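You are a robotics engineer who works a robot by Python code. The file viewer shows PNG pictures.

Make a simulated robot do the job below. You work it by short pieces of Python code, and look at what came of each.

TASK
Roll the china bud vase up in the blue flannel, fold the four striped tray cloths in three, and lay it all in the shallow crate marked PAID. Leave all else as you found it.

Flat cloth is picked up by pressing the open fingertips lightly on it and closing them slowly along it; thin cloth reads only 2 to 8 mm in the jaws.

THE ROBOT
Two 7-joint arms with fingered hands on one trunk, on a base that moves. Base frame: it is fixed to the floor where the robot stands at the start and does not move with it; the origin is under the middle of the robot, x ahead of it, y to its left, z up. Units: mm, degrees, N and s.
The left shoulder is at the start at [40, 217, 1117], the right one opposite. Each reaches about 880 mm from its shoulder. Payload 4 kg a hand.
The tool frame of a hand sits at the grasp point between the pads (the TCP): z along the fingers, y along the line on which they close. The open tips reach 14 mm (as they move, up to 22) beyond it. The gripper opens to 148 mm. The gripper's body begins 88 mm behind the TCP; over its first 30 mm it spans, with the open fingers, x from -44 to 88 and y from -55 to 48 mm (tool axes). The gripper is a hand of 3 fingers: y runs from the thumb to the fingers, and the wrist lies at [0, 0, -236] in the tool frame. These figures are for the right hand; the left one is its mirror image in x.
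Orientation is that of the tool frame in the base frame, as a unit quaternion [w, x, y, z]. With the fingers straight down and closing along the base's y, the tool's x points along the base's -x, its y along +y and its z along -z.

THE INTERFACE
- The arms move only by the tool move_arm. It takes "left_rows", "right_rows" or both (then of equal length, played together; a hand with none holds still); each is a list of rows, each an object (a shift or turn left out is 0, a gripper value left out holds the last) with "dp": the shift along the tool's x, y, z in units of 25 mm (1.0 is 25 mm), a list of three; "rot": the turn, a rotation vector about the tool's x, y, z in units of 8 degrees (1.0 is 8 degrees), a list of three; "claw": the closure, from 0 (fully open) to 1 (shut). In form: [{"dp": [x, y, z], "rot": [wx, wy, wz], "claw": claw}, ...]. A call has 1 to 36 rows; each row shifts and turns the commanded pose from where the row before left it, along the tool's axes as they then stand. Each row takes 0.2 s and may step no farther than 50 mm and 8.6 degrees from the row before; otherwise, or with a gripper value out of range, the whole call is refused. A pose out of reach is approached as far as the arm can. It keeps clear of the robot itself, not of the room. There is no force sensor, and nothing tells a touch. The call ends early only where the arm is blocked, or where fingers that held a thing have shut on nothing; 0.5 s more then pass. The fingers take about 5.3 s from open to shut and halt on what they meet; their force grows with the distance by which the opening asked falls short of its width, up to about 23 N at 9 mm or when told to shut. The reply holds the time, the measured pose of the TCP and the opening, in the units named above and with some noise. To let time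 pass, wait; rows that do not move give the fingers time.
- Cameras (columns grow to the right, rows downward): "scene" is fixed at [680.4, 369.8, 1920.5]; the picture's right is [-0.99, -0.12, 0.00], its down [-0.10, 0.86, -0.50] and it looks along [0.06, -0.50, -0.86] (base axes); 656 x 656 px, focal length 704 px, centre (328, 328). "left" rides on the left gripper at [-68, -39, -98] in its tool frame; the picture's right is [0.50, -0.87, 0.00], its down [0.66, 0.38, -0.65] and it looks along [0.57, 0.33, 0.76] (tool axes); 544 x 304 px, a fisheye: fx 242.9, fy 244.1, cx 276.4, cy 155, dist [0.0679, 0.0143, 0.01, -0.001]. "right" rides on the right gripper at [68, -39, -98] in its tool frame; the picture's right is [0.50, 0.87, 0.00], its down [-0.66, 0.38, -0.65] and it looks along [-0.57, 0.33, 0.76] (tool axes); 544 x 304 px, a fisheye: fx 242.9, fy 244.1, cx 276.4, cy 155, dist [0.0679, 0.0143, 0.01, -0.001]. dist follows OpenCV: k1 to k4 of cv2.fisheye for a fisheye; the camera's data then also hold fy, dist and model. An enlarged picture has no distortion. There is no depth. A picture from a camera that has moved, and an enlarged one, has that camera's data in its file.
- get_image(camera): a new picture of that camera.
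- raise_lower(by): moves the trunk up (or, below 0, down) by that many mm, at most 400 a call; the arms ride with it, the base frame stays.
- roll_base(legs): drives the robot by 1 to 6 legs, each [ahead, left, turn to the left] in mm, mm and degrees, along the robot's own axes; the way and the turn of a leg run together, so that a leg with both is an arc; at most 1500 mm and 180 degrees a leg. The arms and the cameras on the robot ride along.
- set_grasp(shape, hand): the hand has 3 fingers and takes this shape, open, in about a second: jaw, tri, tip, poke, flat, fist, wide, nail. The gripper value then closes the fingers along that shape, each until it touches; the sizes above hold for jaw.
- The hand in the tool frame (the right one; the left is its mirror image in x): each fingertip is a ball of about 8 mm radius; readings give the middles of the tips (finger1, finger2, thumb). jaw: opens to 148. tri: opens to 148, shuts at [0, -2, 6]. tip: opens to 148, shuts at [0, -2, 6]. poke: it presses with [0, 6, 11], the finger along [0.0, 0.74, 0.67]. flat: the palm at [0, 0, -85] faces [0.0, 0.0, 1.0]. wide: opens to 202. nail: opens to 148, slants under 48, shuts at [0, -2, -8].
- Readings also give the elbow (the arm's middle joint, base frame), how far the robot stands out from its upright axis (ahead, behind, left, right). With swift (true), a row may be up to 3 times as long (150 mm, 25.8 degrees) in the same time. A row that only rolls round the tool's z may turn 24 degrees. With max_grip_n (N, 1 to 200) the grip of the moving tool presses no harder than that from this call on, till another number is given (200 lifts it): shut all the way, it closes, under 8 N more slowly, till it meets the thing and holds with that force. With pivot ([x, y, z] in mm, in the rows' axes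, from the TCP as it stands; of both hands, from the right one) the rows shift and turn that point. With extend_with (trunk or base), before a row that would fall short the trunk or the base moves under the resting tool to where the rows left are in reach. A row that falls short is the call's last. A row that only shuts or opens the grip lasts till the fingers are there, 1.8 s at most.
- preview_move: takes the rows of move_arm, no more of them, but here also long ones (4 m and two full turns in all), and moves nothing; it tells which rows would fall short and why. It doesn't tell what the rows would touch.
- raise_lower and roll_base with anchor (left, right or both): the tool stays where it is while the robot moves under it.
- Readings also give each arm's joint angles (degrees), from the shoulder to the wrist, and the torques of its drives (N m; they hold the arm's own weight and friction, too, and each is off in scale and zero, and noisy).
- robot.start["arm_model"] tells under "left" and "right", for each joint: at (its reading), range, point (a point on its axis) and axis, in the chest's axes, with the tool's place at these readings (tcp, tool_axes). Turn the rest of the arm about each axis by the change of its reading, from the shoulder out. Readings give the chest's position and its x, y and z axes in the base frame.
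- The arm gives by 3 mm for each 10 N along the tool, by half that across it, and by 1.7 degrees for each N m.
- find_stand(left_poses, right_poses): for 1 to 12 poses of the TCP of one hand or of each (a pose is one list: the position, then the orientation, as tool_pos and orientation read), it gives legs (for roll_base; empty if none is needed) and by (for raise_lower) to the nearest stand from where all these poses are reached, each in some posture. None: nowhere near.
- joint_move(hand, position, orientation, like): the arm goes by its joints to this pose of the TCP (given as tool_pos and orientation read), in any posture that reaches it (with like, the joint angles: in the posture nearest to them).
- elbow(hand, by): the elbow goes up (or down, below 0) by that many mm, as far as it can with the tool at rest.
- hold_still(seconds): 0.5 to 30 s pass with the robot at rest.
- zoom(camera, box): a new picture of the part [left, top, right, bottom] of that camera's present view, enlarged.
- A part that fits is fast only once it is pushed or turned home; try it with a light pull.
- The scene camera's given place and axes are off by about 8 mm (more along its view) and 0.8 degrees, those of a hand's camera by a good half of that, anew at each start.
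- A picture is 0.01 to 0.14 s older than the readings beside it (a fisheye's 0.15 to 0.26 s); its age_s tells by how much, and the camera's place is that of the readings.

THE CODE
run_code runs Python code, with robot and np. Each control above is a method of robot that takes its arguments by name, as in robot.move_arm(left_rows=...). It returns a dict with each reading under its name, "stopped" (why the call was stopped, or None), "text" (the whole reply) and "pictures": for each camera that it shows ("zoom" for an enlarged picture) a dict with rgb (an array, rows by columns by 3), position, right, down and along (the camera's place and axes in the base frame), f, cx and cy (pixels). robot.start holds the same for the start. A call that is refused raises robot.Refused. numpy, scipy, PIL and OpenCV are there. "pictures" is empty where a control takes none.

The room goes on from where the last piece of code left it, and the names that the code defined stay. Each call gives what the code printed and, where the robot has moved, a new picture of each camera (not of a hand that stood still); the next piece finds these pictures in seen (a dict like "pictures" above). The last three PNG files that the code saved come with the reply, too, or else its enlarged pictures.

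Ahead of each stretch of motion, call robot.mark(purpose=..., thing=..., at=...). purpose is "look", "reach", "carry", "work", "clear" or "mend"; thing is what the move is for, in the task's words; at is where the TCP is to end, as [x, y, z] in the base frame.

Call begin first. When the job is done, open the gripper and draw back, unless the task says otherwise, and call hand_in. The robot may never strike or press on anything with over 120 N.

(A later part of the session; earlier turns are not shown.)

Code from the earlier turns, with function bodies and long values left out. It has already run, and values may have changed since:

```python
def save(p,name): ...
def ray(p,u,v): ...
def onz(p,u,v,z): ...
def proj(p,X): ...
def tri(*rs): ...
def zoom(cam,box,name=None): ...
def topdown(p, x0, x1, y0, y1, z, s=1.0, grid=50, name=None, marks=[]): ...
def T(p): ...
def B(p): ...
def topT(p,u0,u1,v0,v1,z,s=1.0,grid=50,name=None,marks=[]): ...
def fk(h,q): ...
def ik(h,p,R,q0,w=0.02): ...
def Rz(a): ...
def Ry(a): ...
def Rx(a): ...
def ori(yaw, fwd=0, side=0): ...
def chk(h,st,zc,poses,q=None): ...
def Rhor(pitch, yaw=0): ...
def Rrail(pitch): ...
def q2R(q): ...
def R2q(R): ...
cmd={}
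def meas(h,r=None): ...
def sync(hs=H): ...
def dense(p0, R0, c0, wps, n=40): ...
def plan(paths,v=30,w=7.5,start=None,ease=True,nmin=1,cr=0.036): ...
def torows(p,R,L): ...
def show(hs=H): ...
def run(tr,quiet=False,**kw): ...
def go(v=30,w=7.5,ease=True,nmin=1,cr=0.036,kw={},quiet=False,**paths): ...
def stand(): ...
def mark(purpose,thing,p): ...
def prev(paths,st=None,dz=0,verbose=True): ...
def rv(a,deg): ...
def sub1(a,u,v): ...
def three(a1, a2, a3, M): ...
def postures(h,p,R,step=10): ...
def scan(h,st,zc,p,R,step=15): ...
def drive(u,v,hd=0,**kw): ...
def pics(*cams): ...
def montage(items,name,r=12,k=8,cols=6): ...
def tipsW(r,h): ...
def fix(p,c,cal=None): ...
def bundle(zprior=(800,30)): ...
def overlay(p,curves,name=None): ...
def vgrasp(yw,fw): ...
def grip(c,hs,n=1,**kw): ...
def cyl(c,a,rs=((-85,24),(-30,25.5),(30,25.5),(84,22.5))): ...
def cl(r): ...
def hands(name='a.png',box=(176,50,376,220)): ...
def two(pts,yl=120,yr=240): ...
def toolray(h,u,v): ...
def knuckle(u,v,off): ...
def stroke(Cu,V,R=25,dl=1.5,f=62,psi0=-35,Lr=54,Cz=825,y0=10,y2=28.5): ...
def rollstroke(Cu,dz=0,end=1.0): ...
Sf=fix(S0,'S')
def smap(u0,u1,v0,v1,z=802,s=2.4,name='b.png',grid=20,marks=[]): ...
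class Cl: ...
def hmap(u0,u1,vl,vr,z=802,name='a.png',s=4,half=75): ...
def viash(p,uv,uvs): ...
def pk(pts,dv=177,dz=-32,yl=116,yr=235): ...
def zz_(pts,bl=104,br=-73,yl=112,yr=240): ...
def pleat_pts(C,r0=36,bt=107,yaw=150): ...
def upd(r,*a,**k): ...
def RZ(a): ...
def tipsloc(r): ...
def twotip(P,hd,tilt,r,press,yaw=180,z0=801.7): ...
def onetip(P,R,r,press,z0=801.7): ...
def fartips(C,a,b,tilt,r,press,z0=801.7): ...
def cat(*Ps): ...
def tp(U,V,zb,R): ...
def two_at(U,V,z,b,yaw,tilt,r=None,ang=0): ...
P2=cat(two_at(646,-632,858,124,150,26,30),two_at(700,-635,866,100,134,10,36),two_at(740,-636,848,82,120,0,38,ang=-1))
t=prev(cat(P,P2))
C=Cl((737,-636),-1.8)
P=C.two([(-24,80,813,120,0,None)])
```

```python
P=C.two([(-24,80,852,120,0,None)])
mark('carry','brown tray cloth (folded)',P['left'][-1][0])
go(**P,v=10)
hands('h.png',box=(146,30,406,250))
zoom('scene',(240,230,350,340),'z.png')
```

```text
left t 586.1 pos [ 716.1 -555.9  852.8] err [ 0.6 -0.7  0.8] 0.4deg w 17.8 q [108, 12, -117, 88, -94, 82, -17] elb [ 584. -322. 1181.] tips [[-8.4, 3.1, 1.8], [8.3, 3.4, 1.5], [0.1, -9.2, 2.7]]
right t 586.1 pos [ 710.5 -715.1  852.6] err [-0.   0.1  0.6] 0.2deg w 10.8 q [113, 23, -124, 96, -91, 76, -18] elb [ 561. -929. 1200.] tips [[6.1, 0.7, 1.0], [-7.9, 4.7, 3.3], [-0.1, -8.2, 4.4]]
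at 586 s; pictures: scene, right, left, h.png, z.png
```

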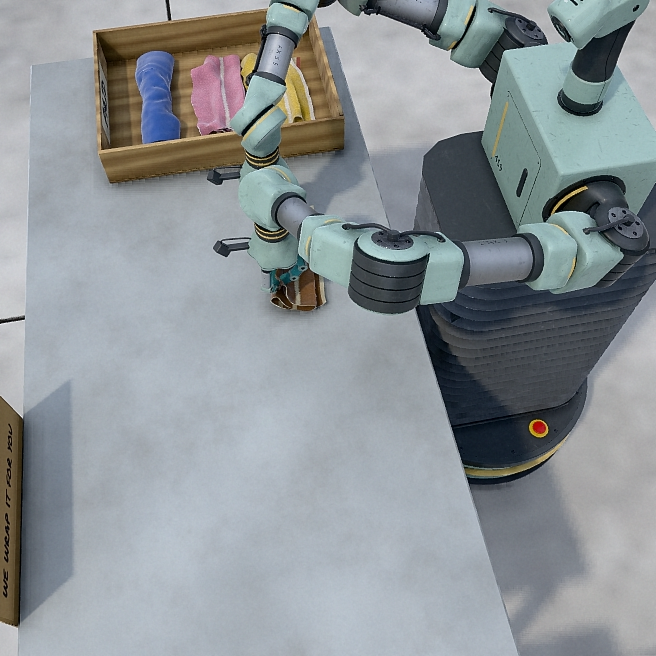

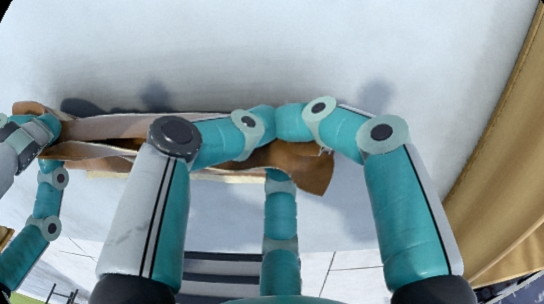

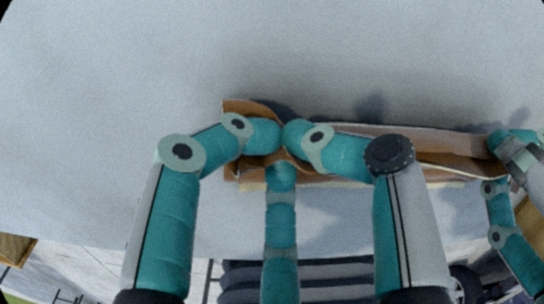

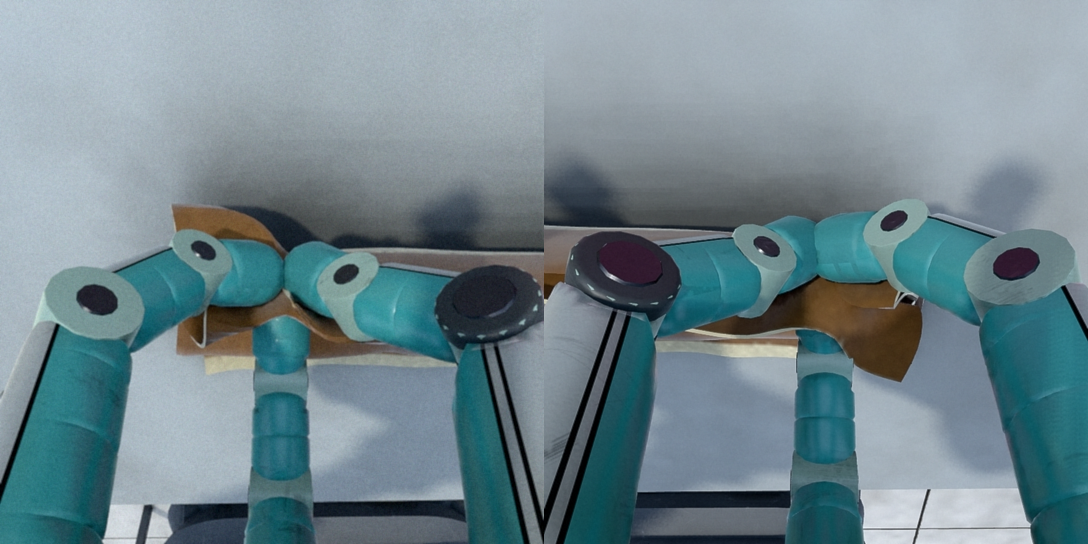

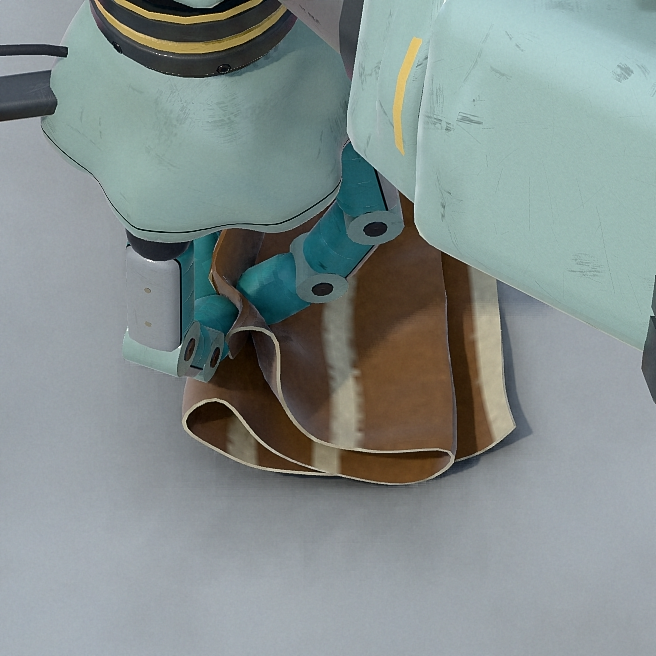

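```python
C=Cl((700,-610),0)
P=C.two([(5,80,920,120,-4,None),(0,80,1020,120,-10,None)])
mark('carry','brown tray cloth (folded)',np.array([800,-1012,845.]))
go(**P,v=20)
zoom('scene',(200,170,380,350),'z.png')
hands('h.png',box=(96,10,456,300))
```

```text
left t 589.0 pos [ 699.9 -531.  1021.3] err [-0.1 -1.   1.3] 0.3deg w 17.8 q [123, 12, -116, 74, -82, 109, -43] elb [ 546. -325. 1267.] tips [[-8.4, 3.1, 1.8], [8.3, 3.4, 1.5], [0.1, -9.2, 2.7]]
right t 589.0 pos [ 699.5 -689.9 1020.8] err [-0.5  0.1  0.8] 0.2deg w 10.8 q [127, 16, -122, 78, -77, 106, -45] elb [ 533. -883. 1281.] tips [[6.1, 0.7, 1.0], [-7.9, 4.7, 3.3], [-0.1, -8.2, 4.4]]
at 590 s; pictures: scene, right, left, z.png, h.png
```

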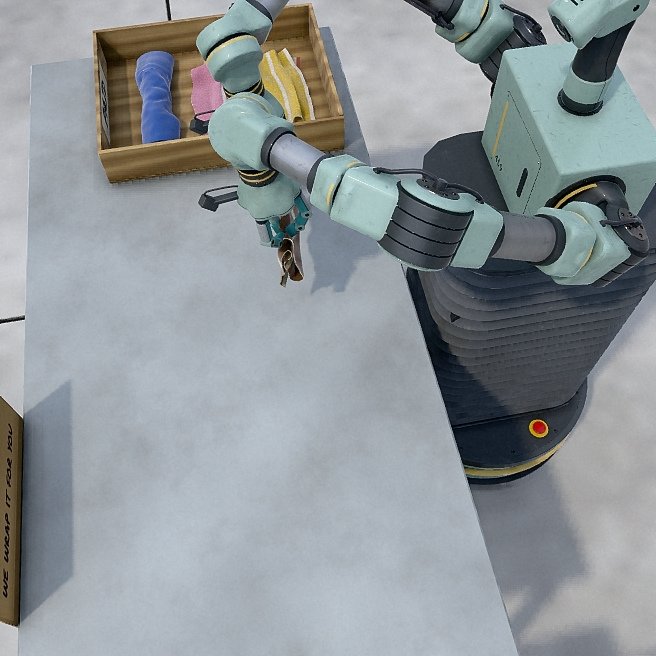

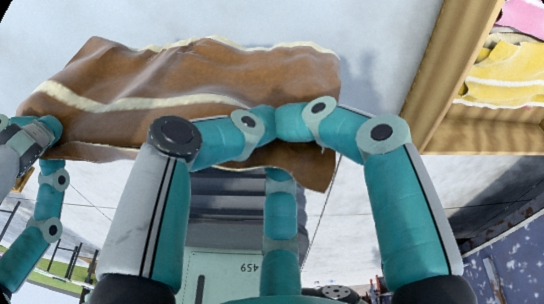

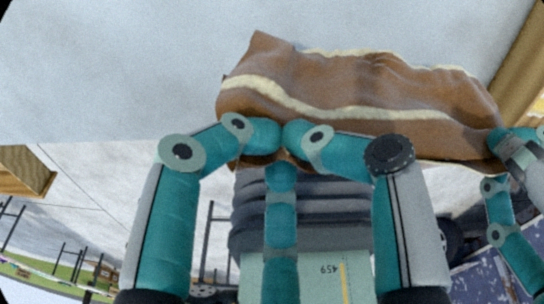

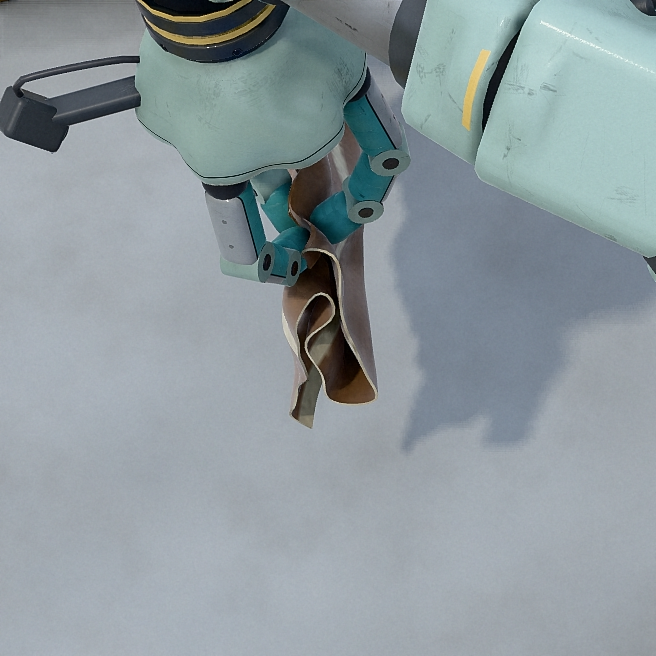

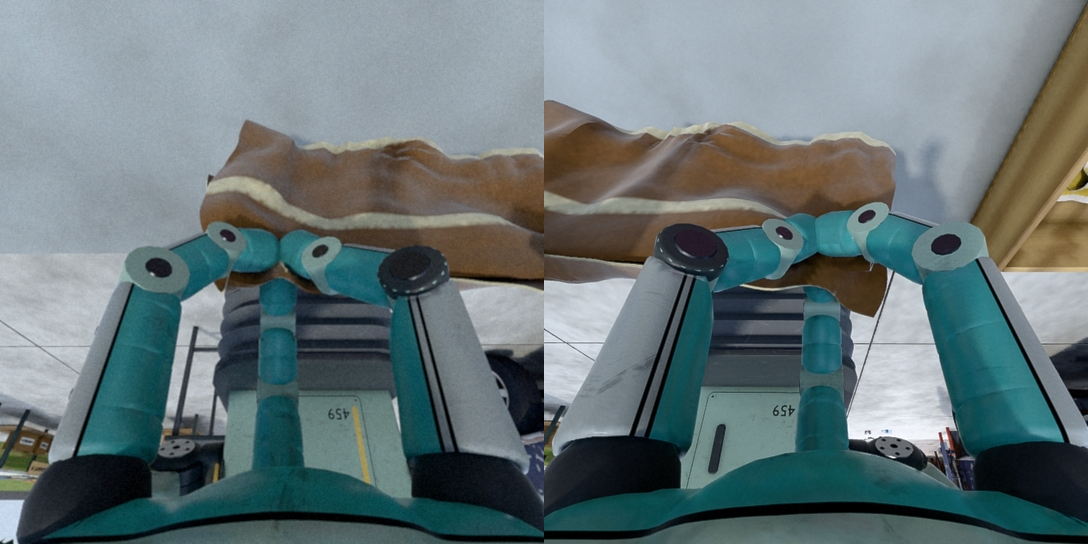

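```python
pl=fix(seen['left'],'L'); pr=fix(seen['right'],'R')
for a,b in [((256,30),(92,36)),((384,52),(205,38)),((455,67),(310,43))]:
    x=tri(ray(pl,*a),ray(pr,*b)); print(T(x[0]).round(),np.round(x[1],1))
print([T(onz(Sf,200+311*180/656,170+428*180/656,zz)).round() for zz in (880,900,920)])
P=cat(two_at(712,-1091,958,80,120,-14),two_at(746,-1091,932,80,120,-14),two_at(780,-1091,907,80,120,-10),two_at(804,-1091,878,80,120,-6),two_at(816,-1091,848,80,120,0))
print(prev(P,st=(194,-1082),verbose=False)[:300])
```

```text
[ 717. -514.  906.] [0.5 0.5]
[ 703. -627.  910.] [0.3 0.3]
[ 693. -718.  902.] [0.6 0.6]
[array([ 707., -520.,  880.]), array([ 708., -507.,  900.]), array([ 709., -494.,  920.])]
every row is in reach
at 590 s; pictures: scene
```

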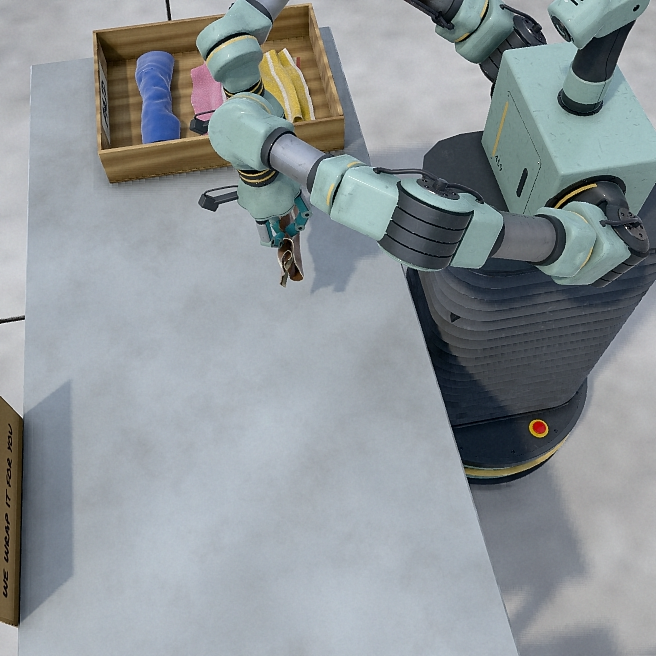

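```python
drive(192,-1068)
sync()
VV=-1084
P=cat(two_at(700,VV,960,80,120,-14),two_at(716,VV,940,80,120,-14),two_at(750,VV,926,80,120,-14),two_at(782,VV,902,80,120,-10))
t=prev(P)
if 'every' in t:
    go(**P,v=[20,12,11,10])
    zoom('scene',(160,0,340,180),'z.png')
    hands('h.png',box=(96,10,456,300))
```

```text
stand [  190.8 -1062.7    -0.1] [630.0, 280.0, 350.0, 370.0]
every row is in reach
left t 597.0 pos [  782.8 -1006.1   902.2] err [ 0.8 -2.1  0.2] 0.3deg w 17.8 q [107, 3, -121, 50, -85, 106, -55] elb [ 587. -853. 1172.] tips [[-8.4, 3.1, 1.8], [8.3, 3.4, 1.5], [0.1, -9.2, 2.7]]
right t 597.0 pos [  782.2 -1165.8   901.9] err [ 0.2 -1.8 -0.1] 0.2deg w 10.8 q [110, 8, -125, 55, -81, 102, -56] elb [  582. -1308.  1185.] tips [[6.1, 0.7, 1.0], [-7.9, 4.7, 3.3], [-0.1, -8.2, 4.4]]
at 597 s; pictures: scene, right, left, z.png, h.png
```

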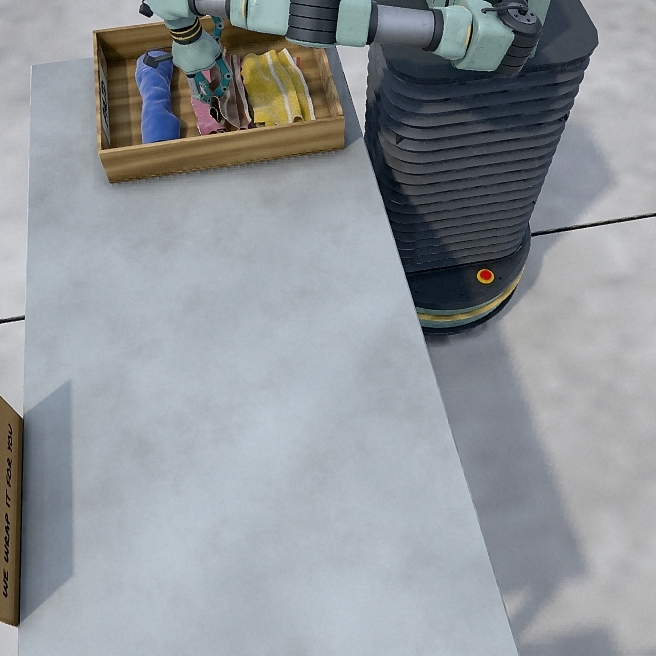

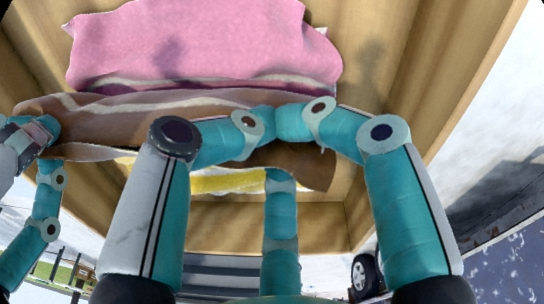

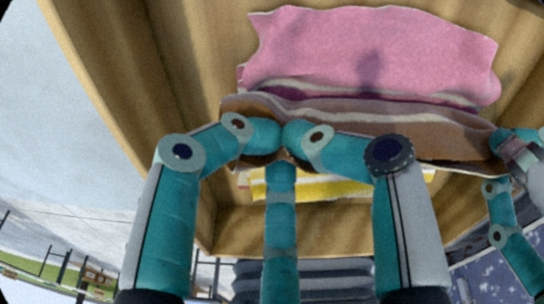

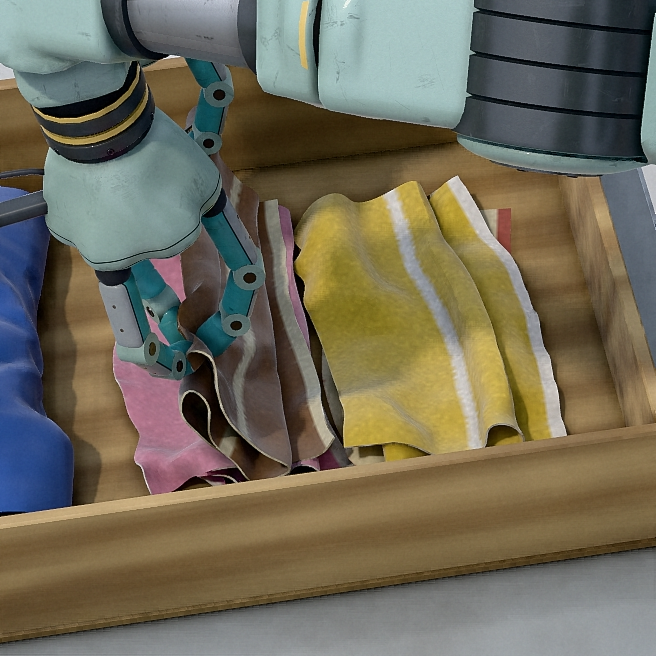

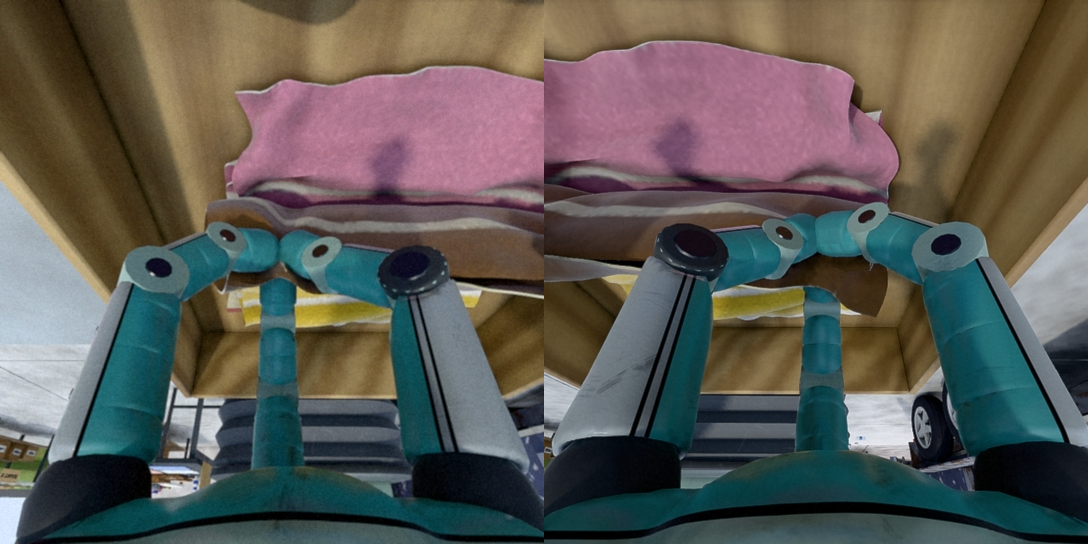

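```python
P=cat(two_at(803,VV-1,878,80,120,-5),two_at(817,VV-1,856,80,120,1),two_at(823,VV-1,843,80,120,6))
t=prev(P)
if 'every' in t:
    go(**P,v=8)
    zoom('scene',(160,0,340,180),'z.png')
    hands('h.png',box=(96,10,456,300))
```

```text
every row is in reach
left t 599.8 pos [  823.  -1007.2   843. ] err [-0.  -2.2  0. ] 0.3deg w 17.8 q [103, 8, -119, 63, -94, 82, -34] elb [ 591. -825. 1149.] tips [[-8.4, 3.1, 1.8], [8.3, 3.4, 1.5], [0.1, -9.2, 2.7]]
right t 599.8 pos [  823.4 -1166.9   842.5] err [ 0.4 -1.9 -0.5] 0.2deg w 10.8 q [106, 12, -123, 67, -89, 78, -36] elb [  584. -1335.  1161.] tips [[6.1, 0.7, 1.0], [-7.8, 6.1, 3.0], [-0.1, -8.2, 4.4]]
at 600 s; pictures: scene, right, left, z.png, h.png
```

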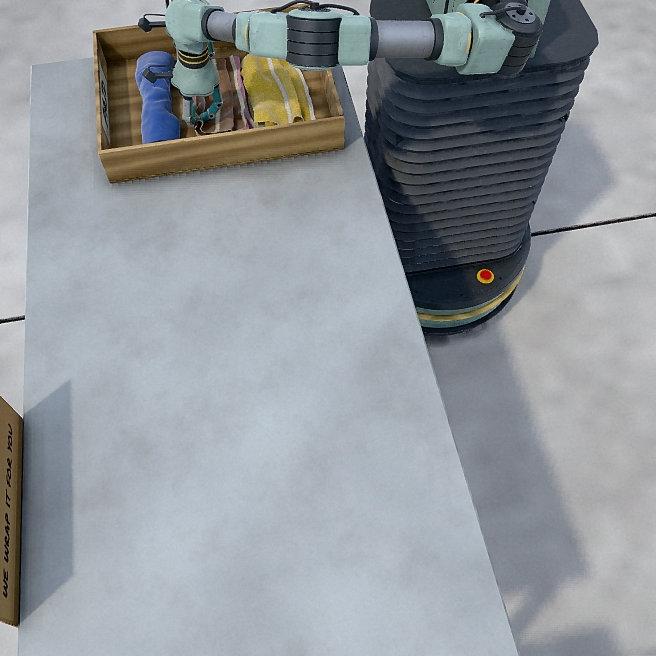

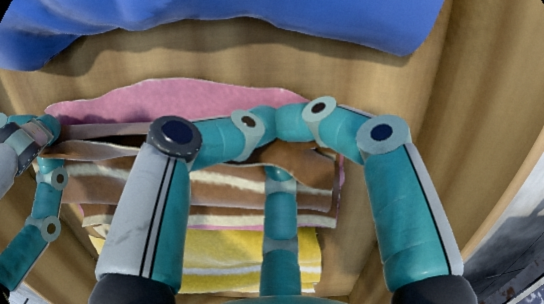

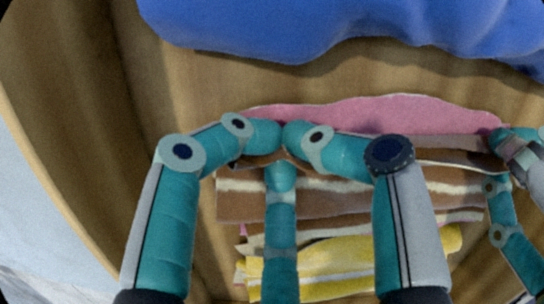

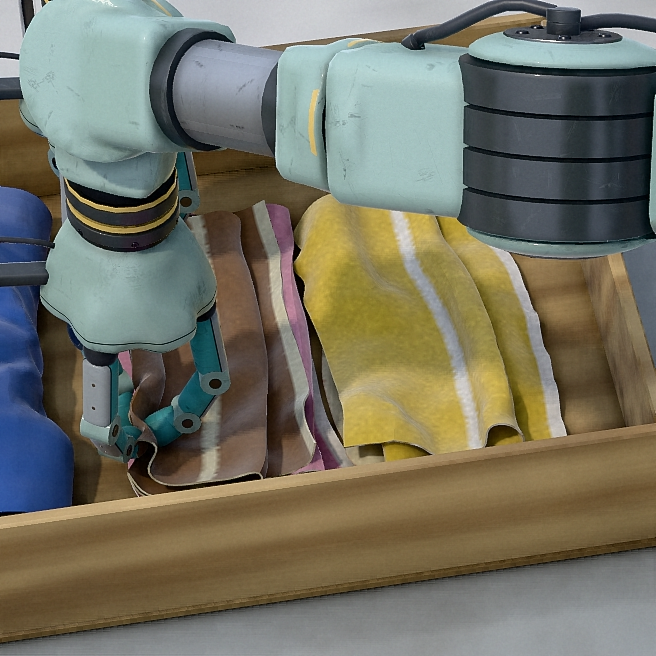

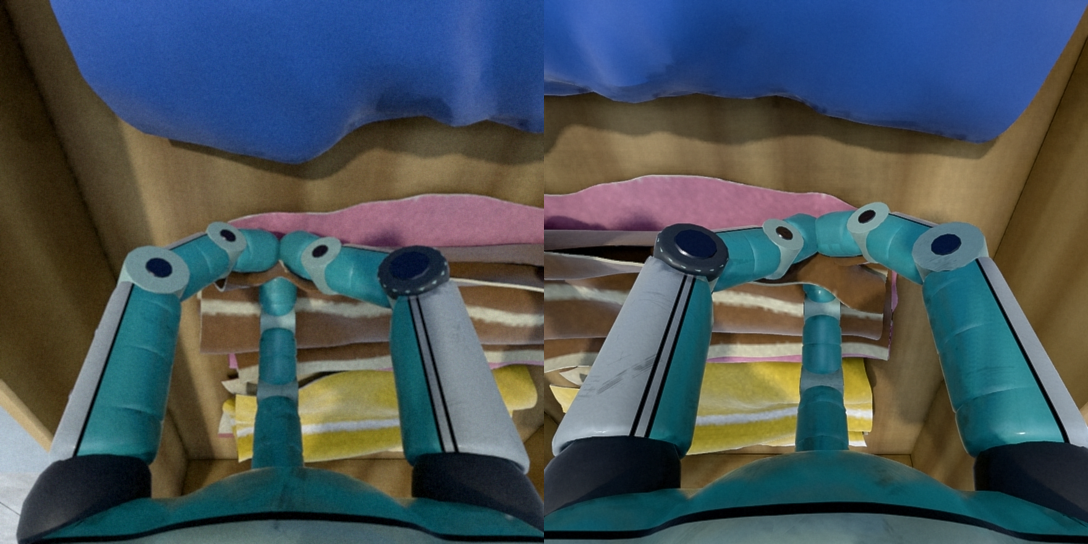

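```python
mark('clear','brown tray cloth (folded)',np.array([826,-996,850.]))
P=cat(two_at(821,VV-1,842,81,120,10,13),two_at(826,VV-1,850,89,120,18,26))
go(**P,cr=0.05,v=6,ease=False)
hands('h.png',box=(96,10,456,300))
zoom('scene',(160,0,340,180),'z.png')
```

```text
left t 601.5 pos [ 826.2 -998.3  849.9] err [ 0.2 -2.3 -0.1] 0.1deg w 36.8 q [107, 13, -120, 79, -105, 71, -14] elb [ 583. -791. 1167.] tips [[-22.2, 12.9, 6.5], [22.3, 13.1, 5.9], [-0.2, -26.0, 6.6]]
right t 601.5 pos [  826.4 -1175.9   849.7] err [ 0.4 -1.9 -0.3] 0.2deg w 35.3 q [110, 17, -126, 82, -99, 64, -15] elb [  572. -1366.  1185.] tips [[21.6, 12.6, 6.5], [-22.1, 12.1, 6.0], [-0.2, -26.3, 6.5]]
at 601 s; pictures: scene, right, left, h.png, z.png
```

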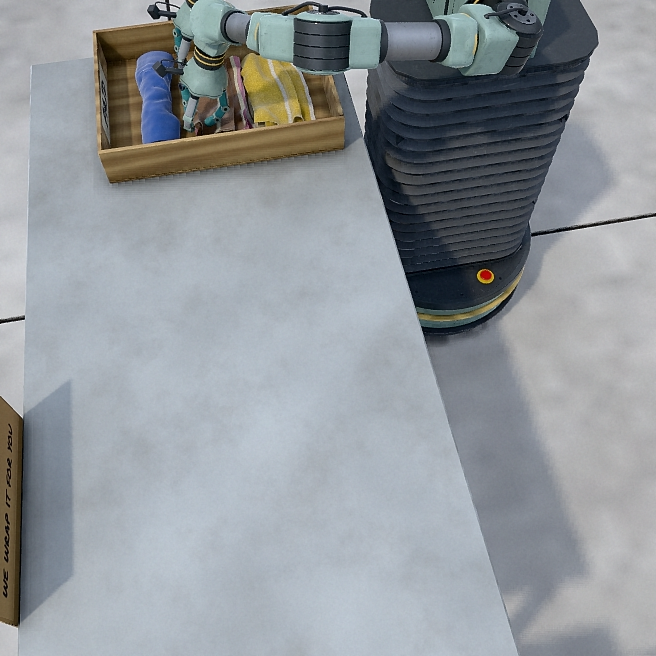

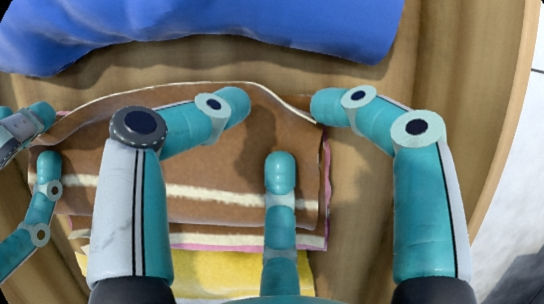

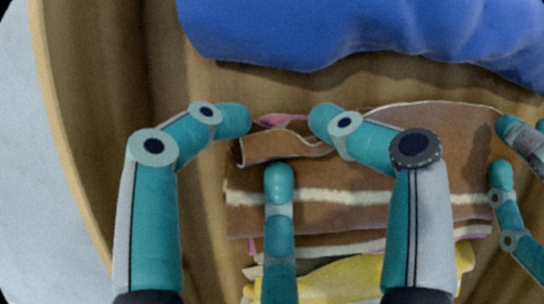

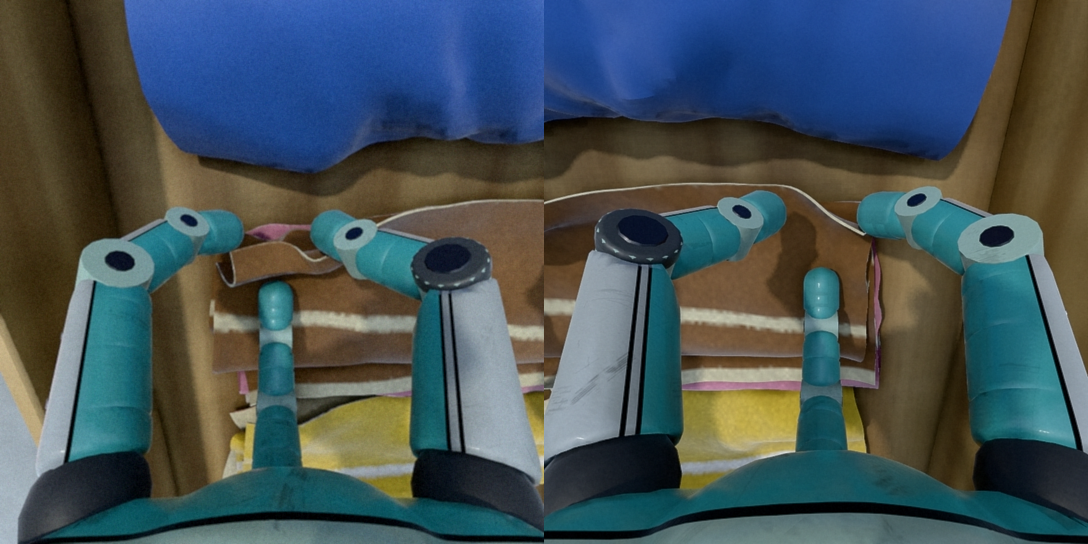

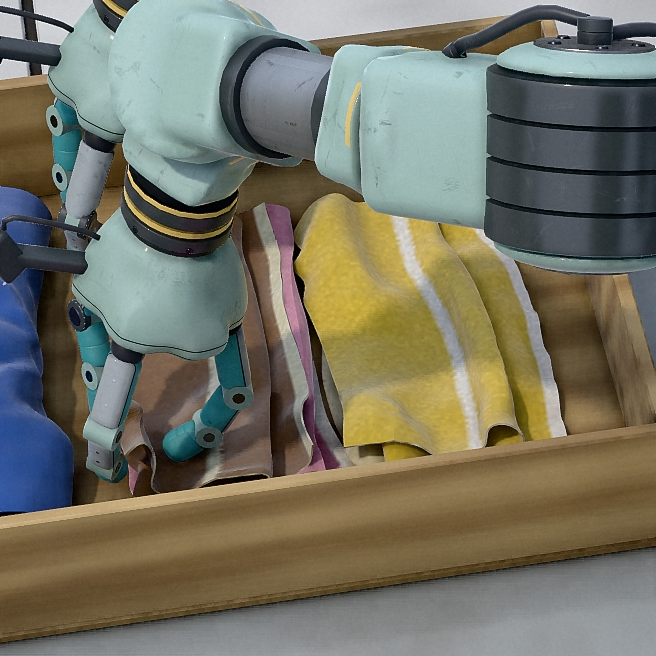

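```python
L=cmd['left'];Rr=cmd['right']
go(left=[(L[0]+[9,2,6],ori(120,26),None),(L[0]+[17,3,24],ori(120,28),None),(np.array([800,-996,955.]),ori(120,14),None)],
   right=[(Rr[0]+[0,0,10],None,None),(Rr[0]+[0,0,28],None,None),(np.array([800,-1176,955.]),ori(240,14),None)],v=[6,10,24])
hmap(680,880,-1040,-1140,z=826,name='a.png',s=2.5,half=110)
zoom('scene',(150,10,310,170),'z.png')
```

```text
left t 604.0 pos [ 800.3 -998.4  954.5] err [ 0.3 -2.4 -0.5] 0.2deg w 36.8 q [118, 14, -118, 79, -95, 82, -25] elb [ 559. -788. 1234.] tips [[-22.2, 12.9, 6.5], [23.4, 12.8, 6.2], [-0.2, -26.0, 6.6]]
right t 604.0 pos [  800.2 -1178.5   954.8] err [ 0.2 -2.5 -0.2] 0.3deg w 35.3 q [121, 18, -124, 82, -91, 77, -27] elb [  544. -1372.  1247.] tips [[21.6, 12.6, 6.5], [-22.1, 12.1, 6.0], [-0.2, -26.3, 6.5]]
at 604 s; pictures: scene, right, left, a.png, z.png
```

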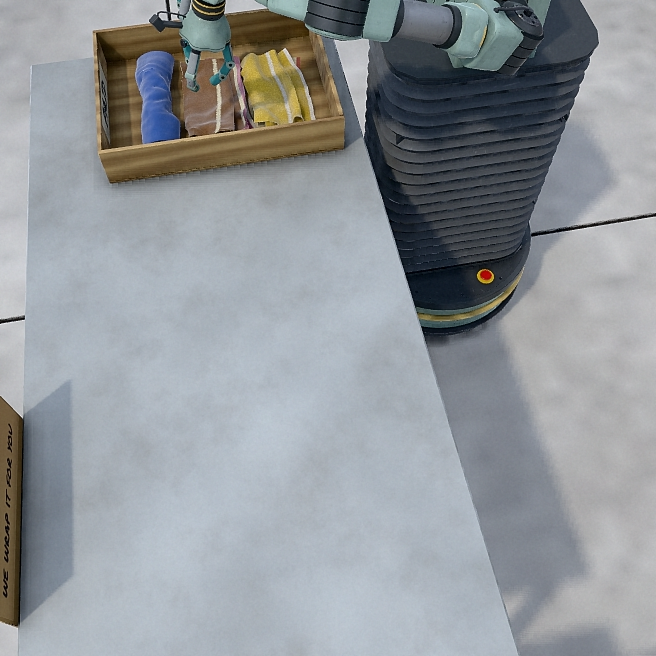

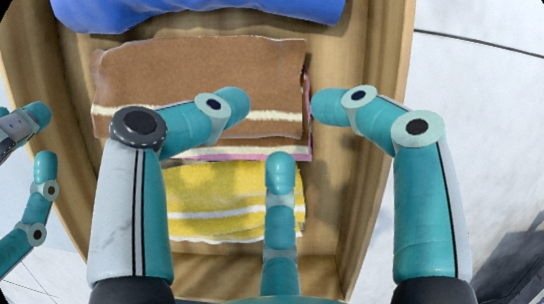

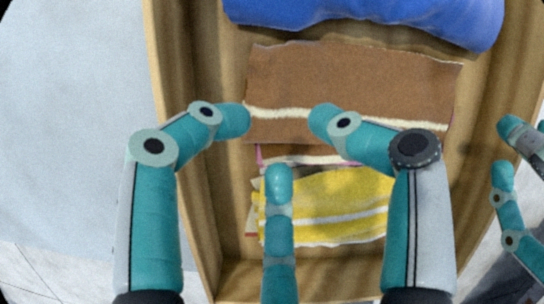

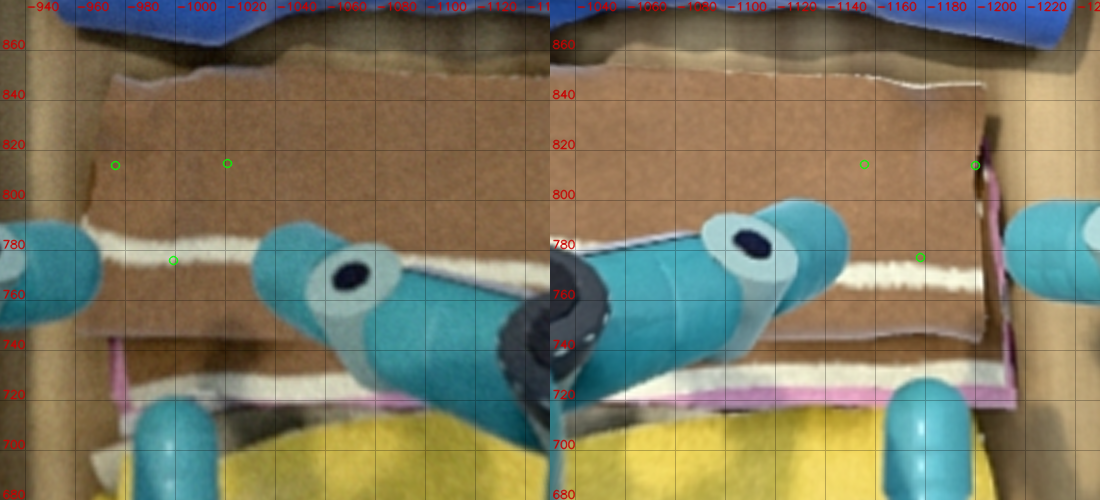

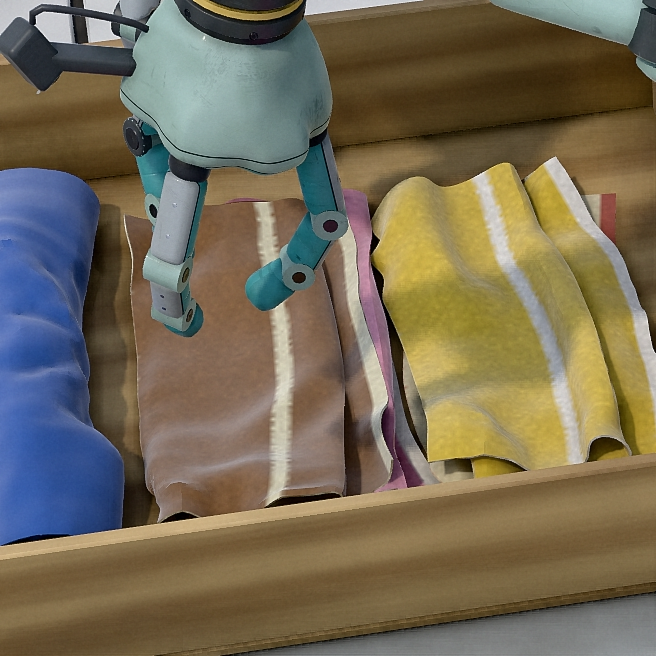

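```python
P=two_at(600,-1065,1060,190,120,14,82)
t=prev(P)
if 'every' in t:
    mark('clear','crate marked PAID',P['left'][0][0])
    go(**P,v=25,cr=0.06)
    zoom('scene',(80,0,360,200),'z.png')
    smap(500,1050,-1300,-880,818,2,'m.png')
```

```text
every row is in reach
left t 607.5 pos [ 600.7 -877.  1059.8] err [ 0.7 -2.  -0.2] 0.2deg w 146.6 q [144, 41, -116, 121, -91, 93, -17] elb [ 414. -627. 1307.] tips [[-71.7, 40.8, 6.1], [70.3, 40.8, 5.5], [0.5, -82.4, 5.7]]
right t 607.5 pos [  600.2 -1257.1  1059.2] err [ 0.2 -2.1 -0.8] 0.3deg w 148.0 q [148, 40, -122, 122, -88, 88, -18] elb [  400. -1499.  1320.] tips [[71.1, 41.1, 7.1], [-71.8, 40.8, 6.6], [0.0, -81.9, 5.1]]
at 607 s; pictures: scene, right, left, z.png, m.png
```

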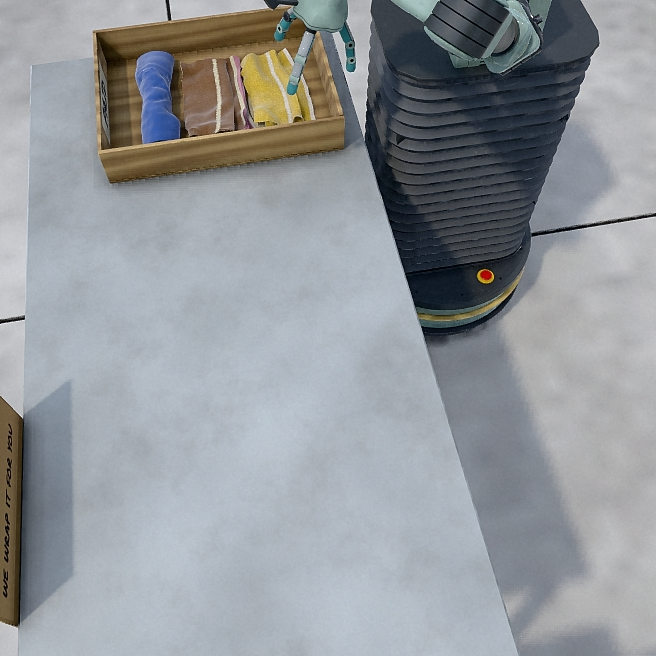

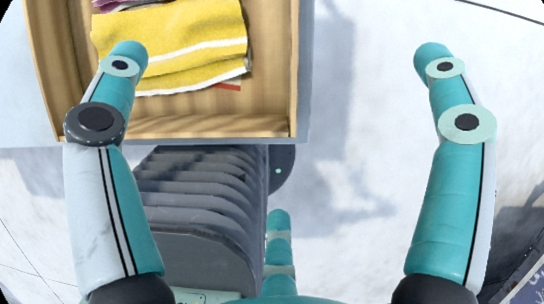

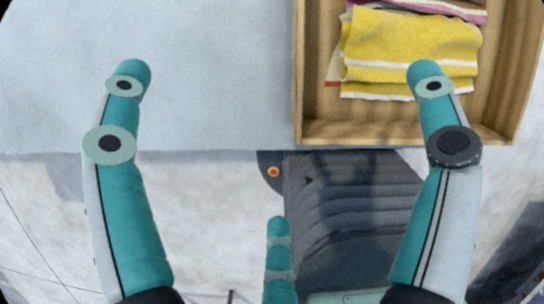

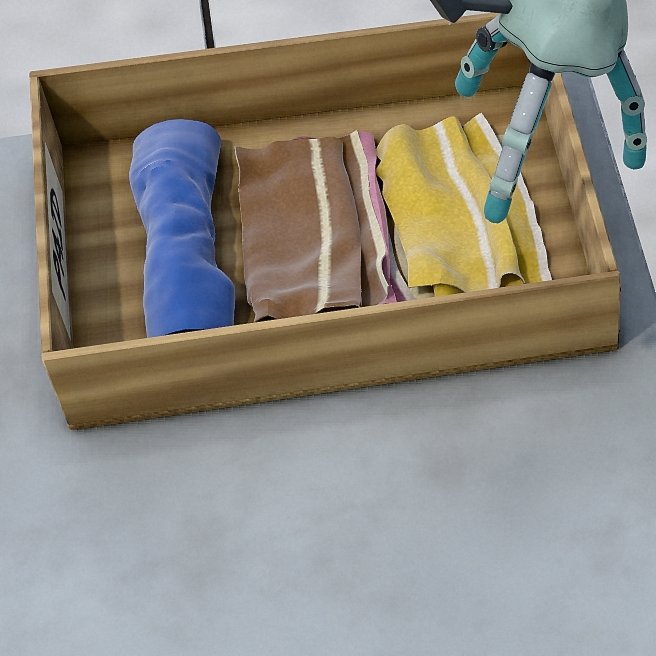

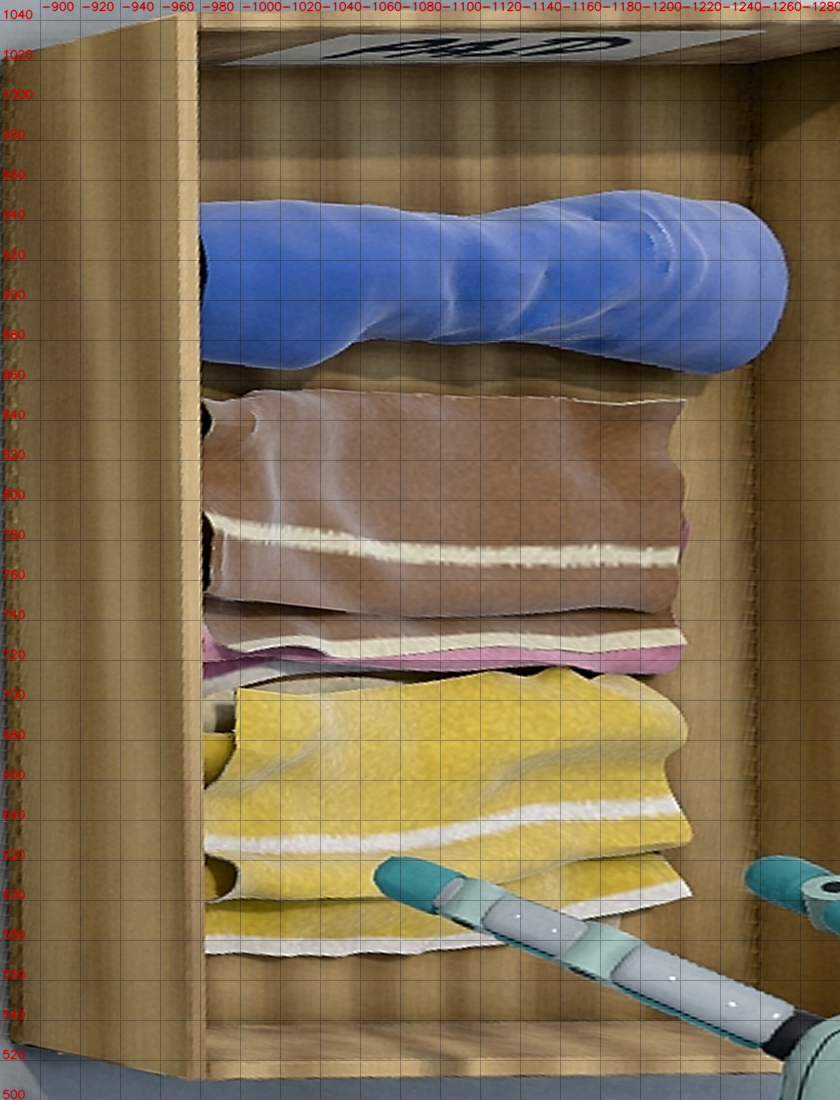

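```python
zoom('left',(310,0,420,110),'z.png')
zoom('right',(170,0,280,110),'y.png')
zoom('scene',(120,30,330,160),'x.png')
```

```text
at 607 s; pictures: z.png, y.png, x.png
```

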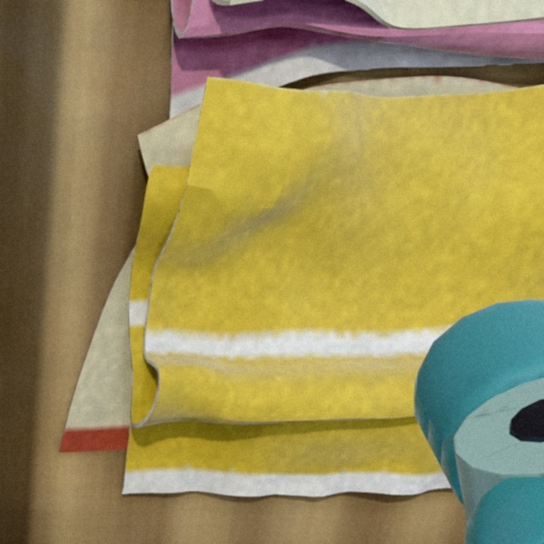

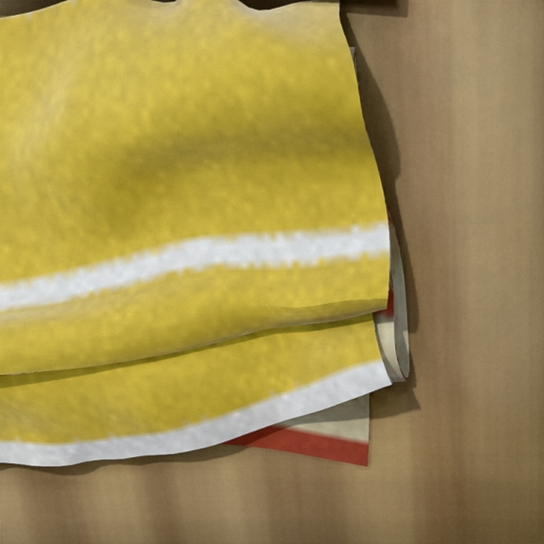

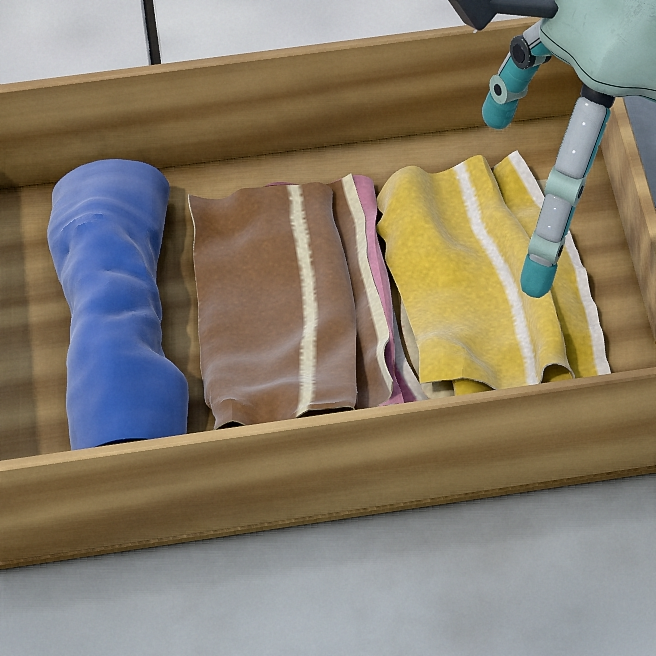

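Request:
hand_in()

```text
Handed in.
```

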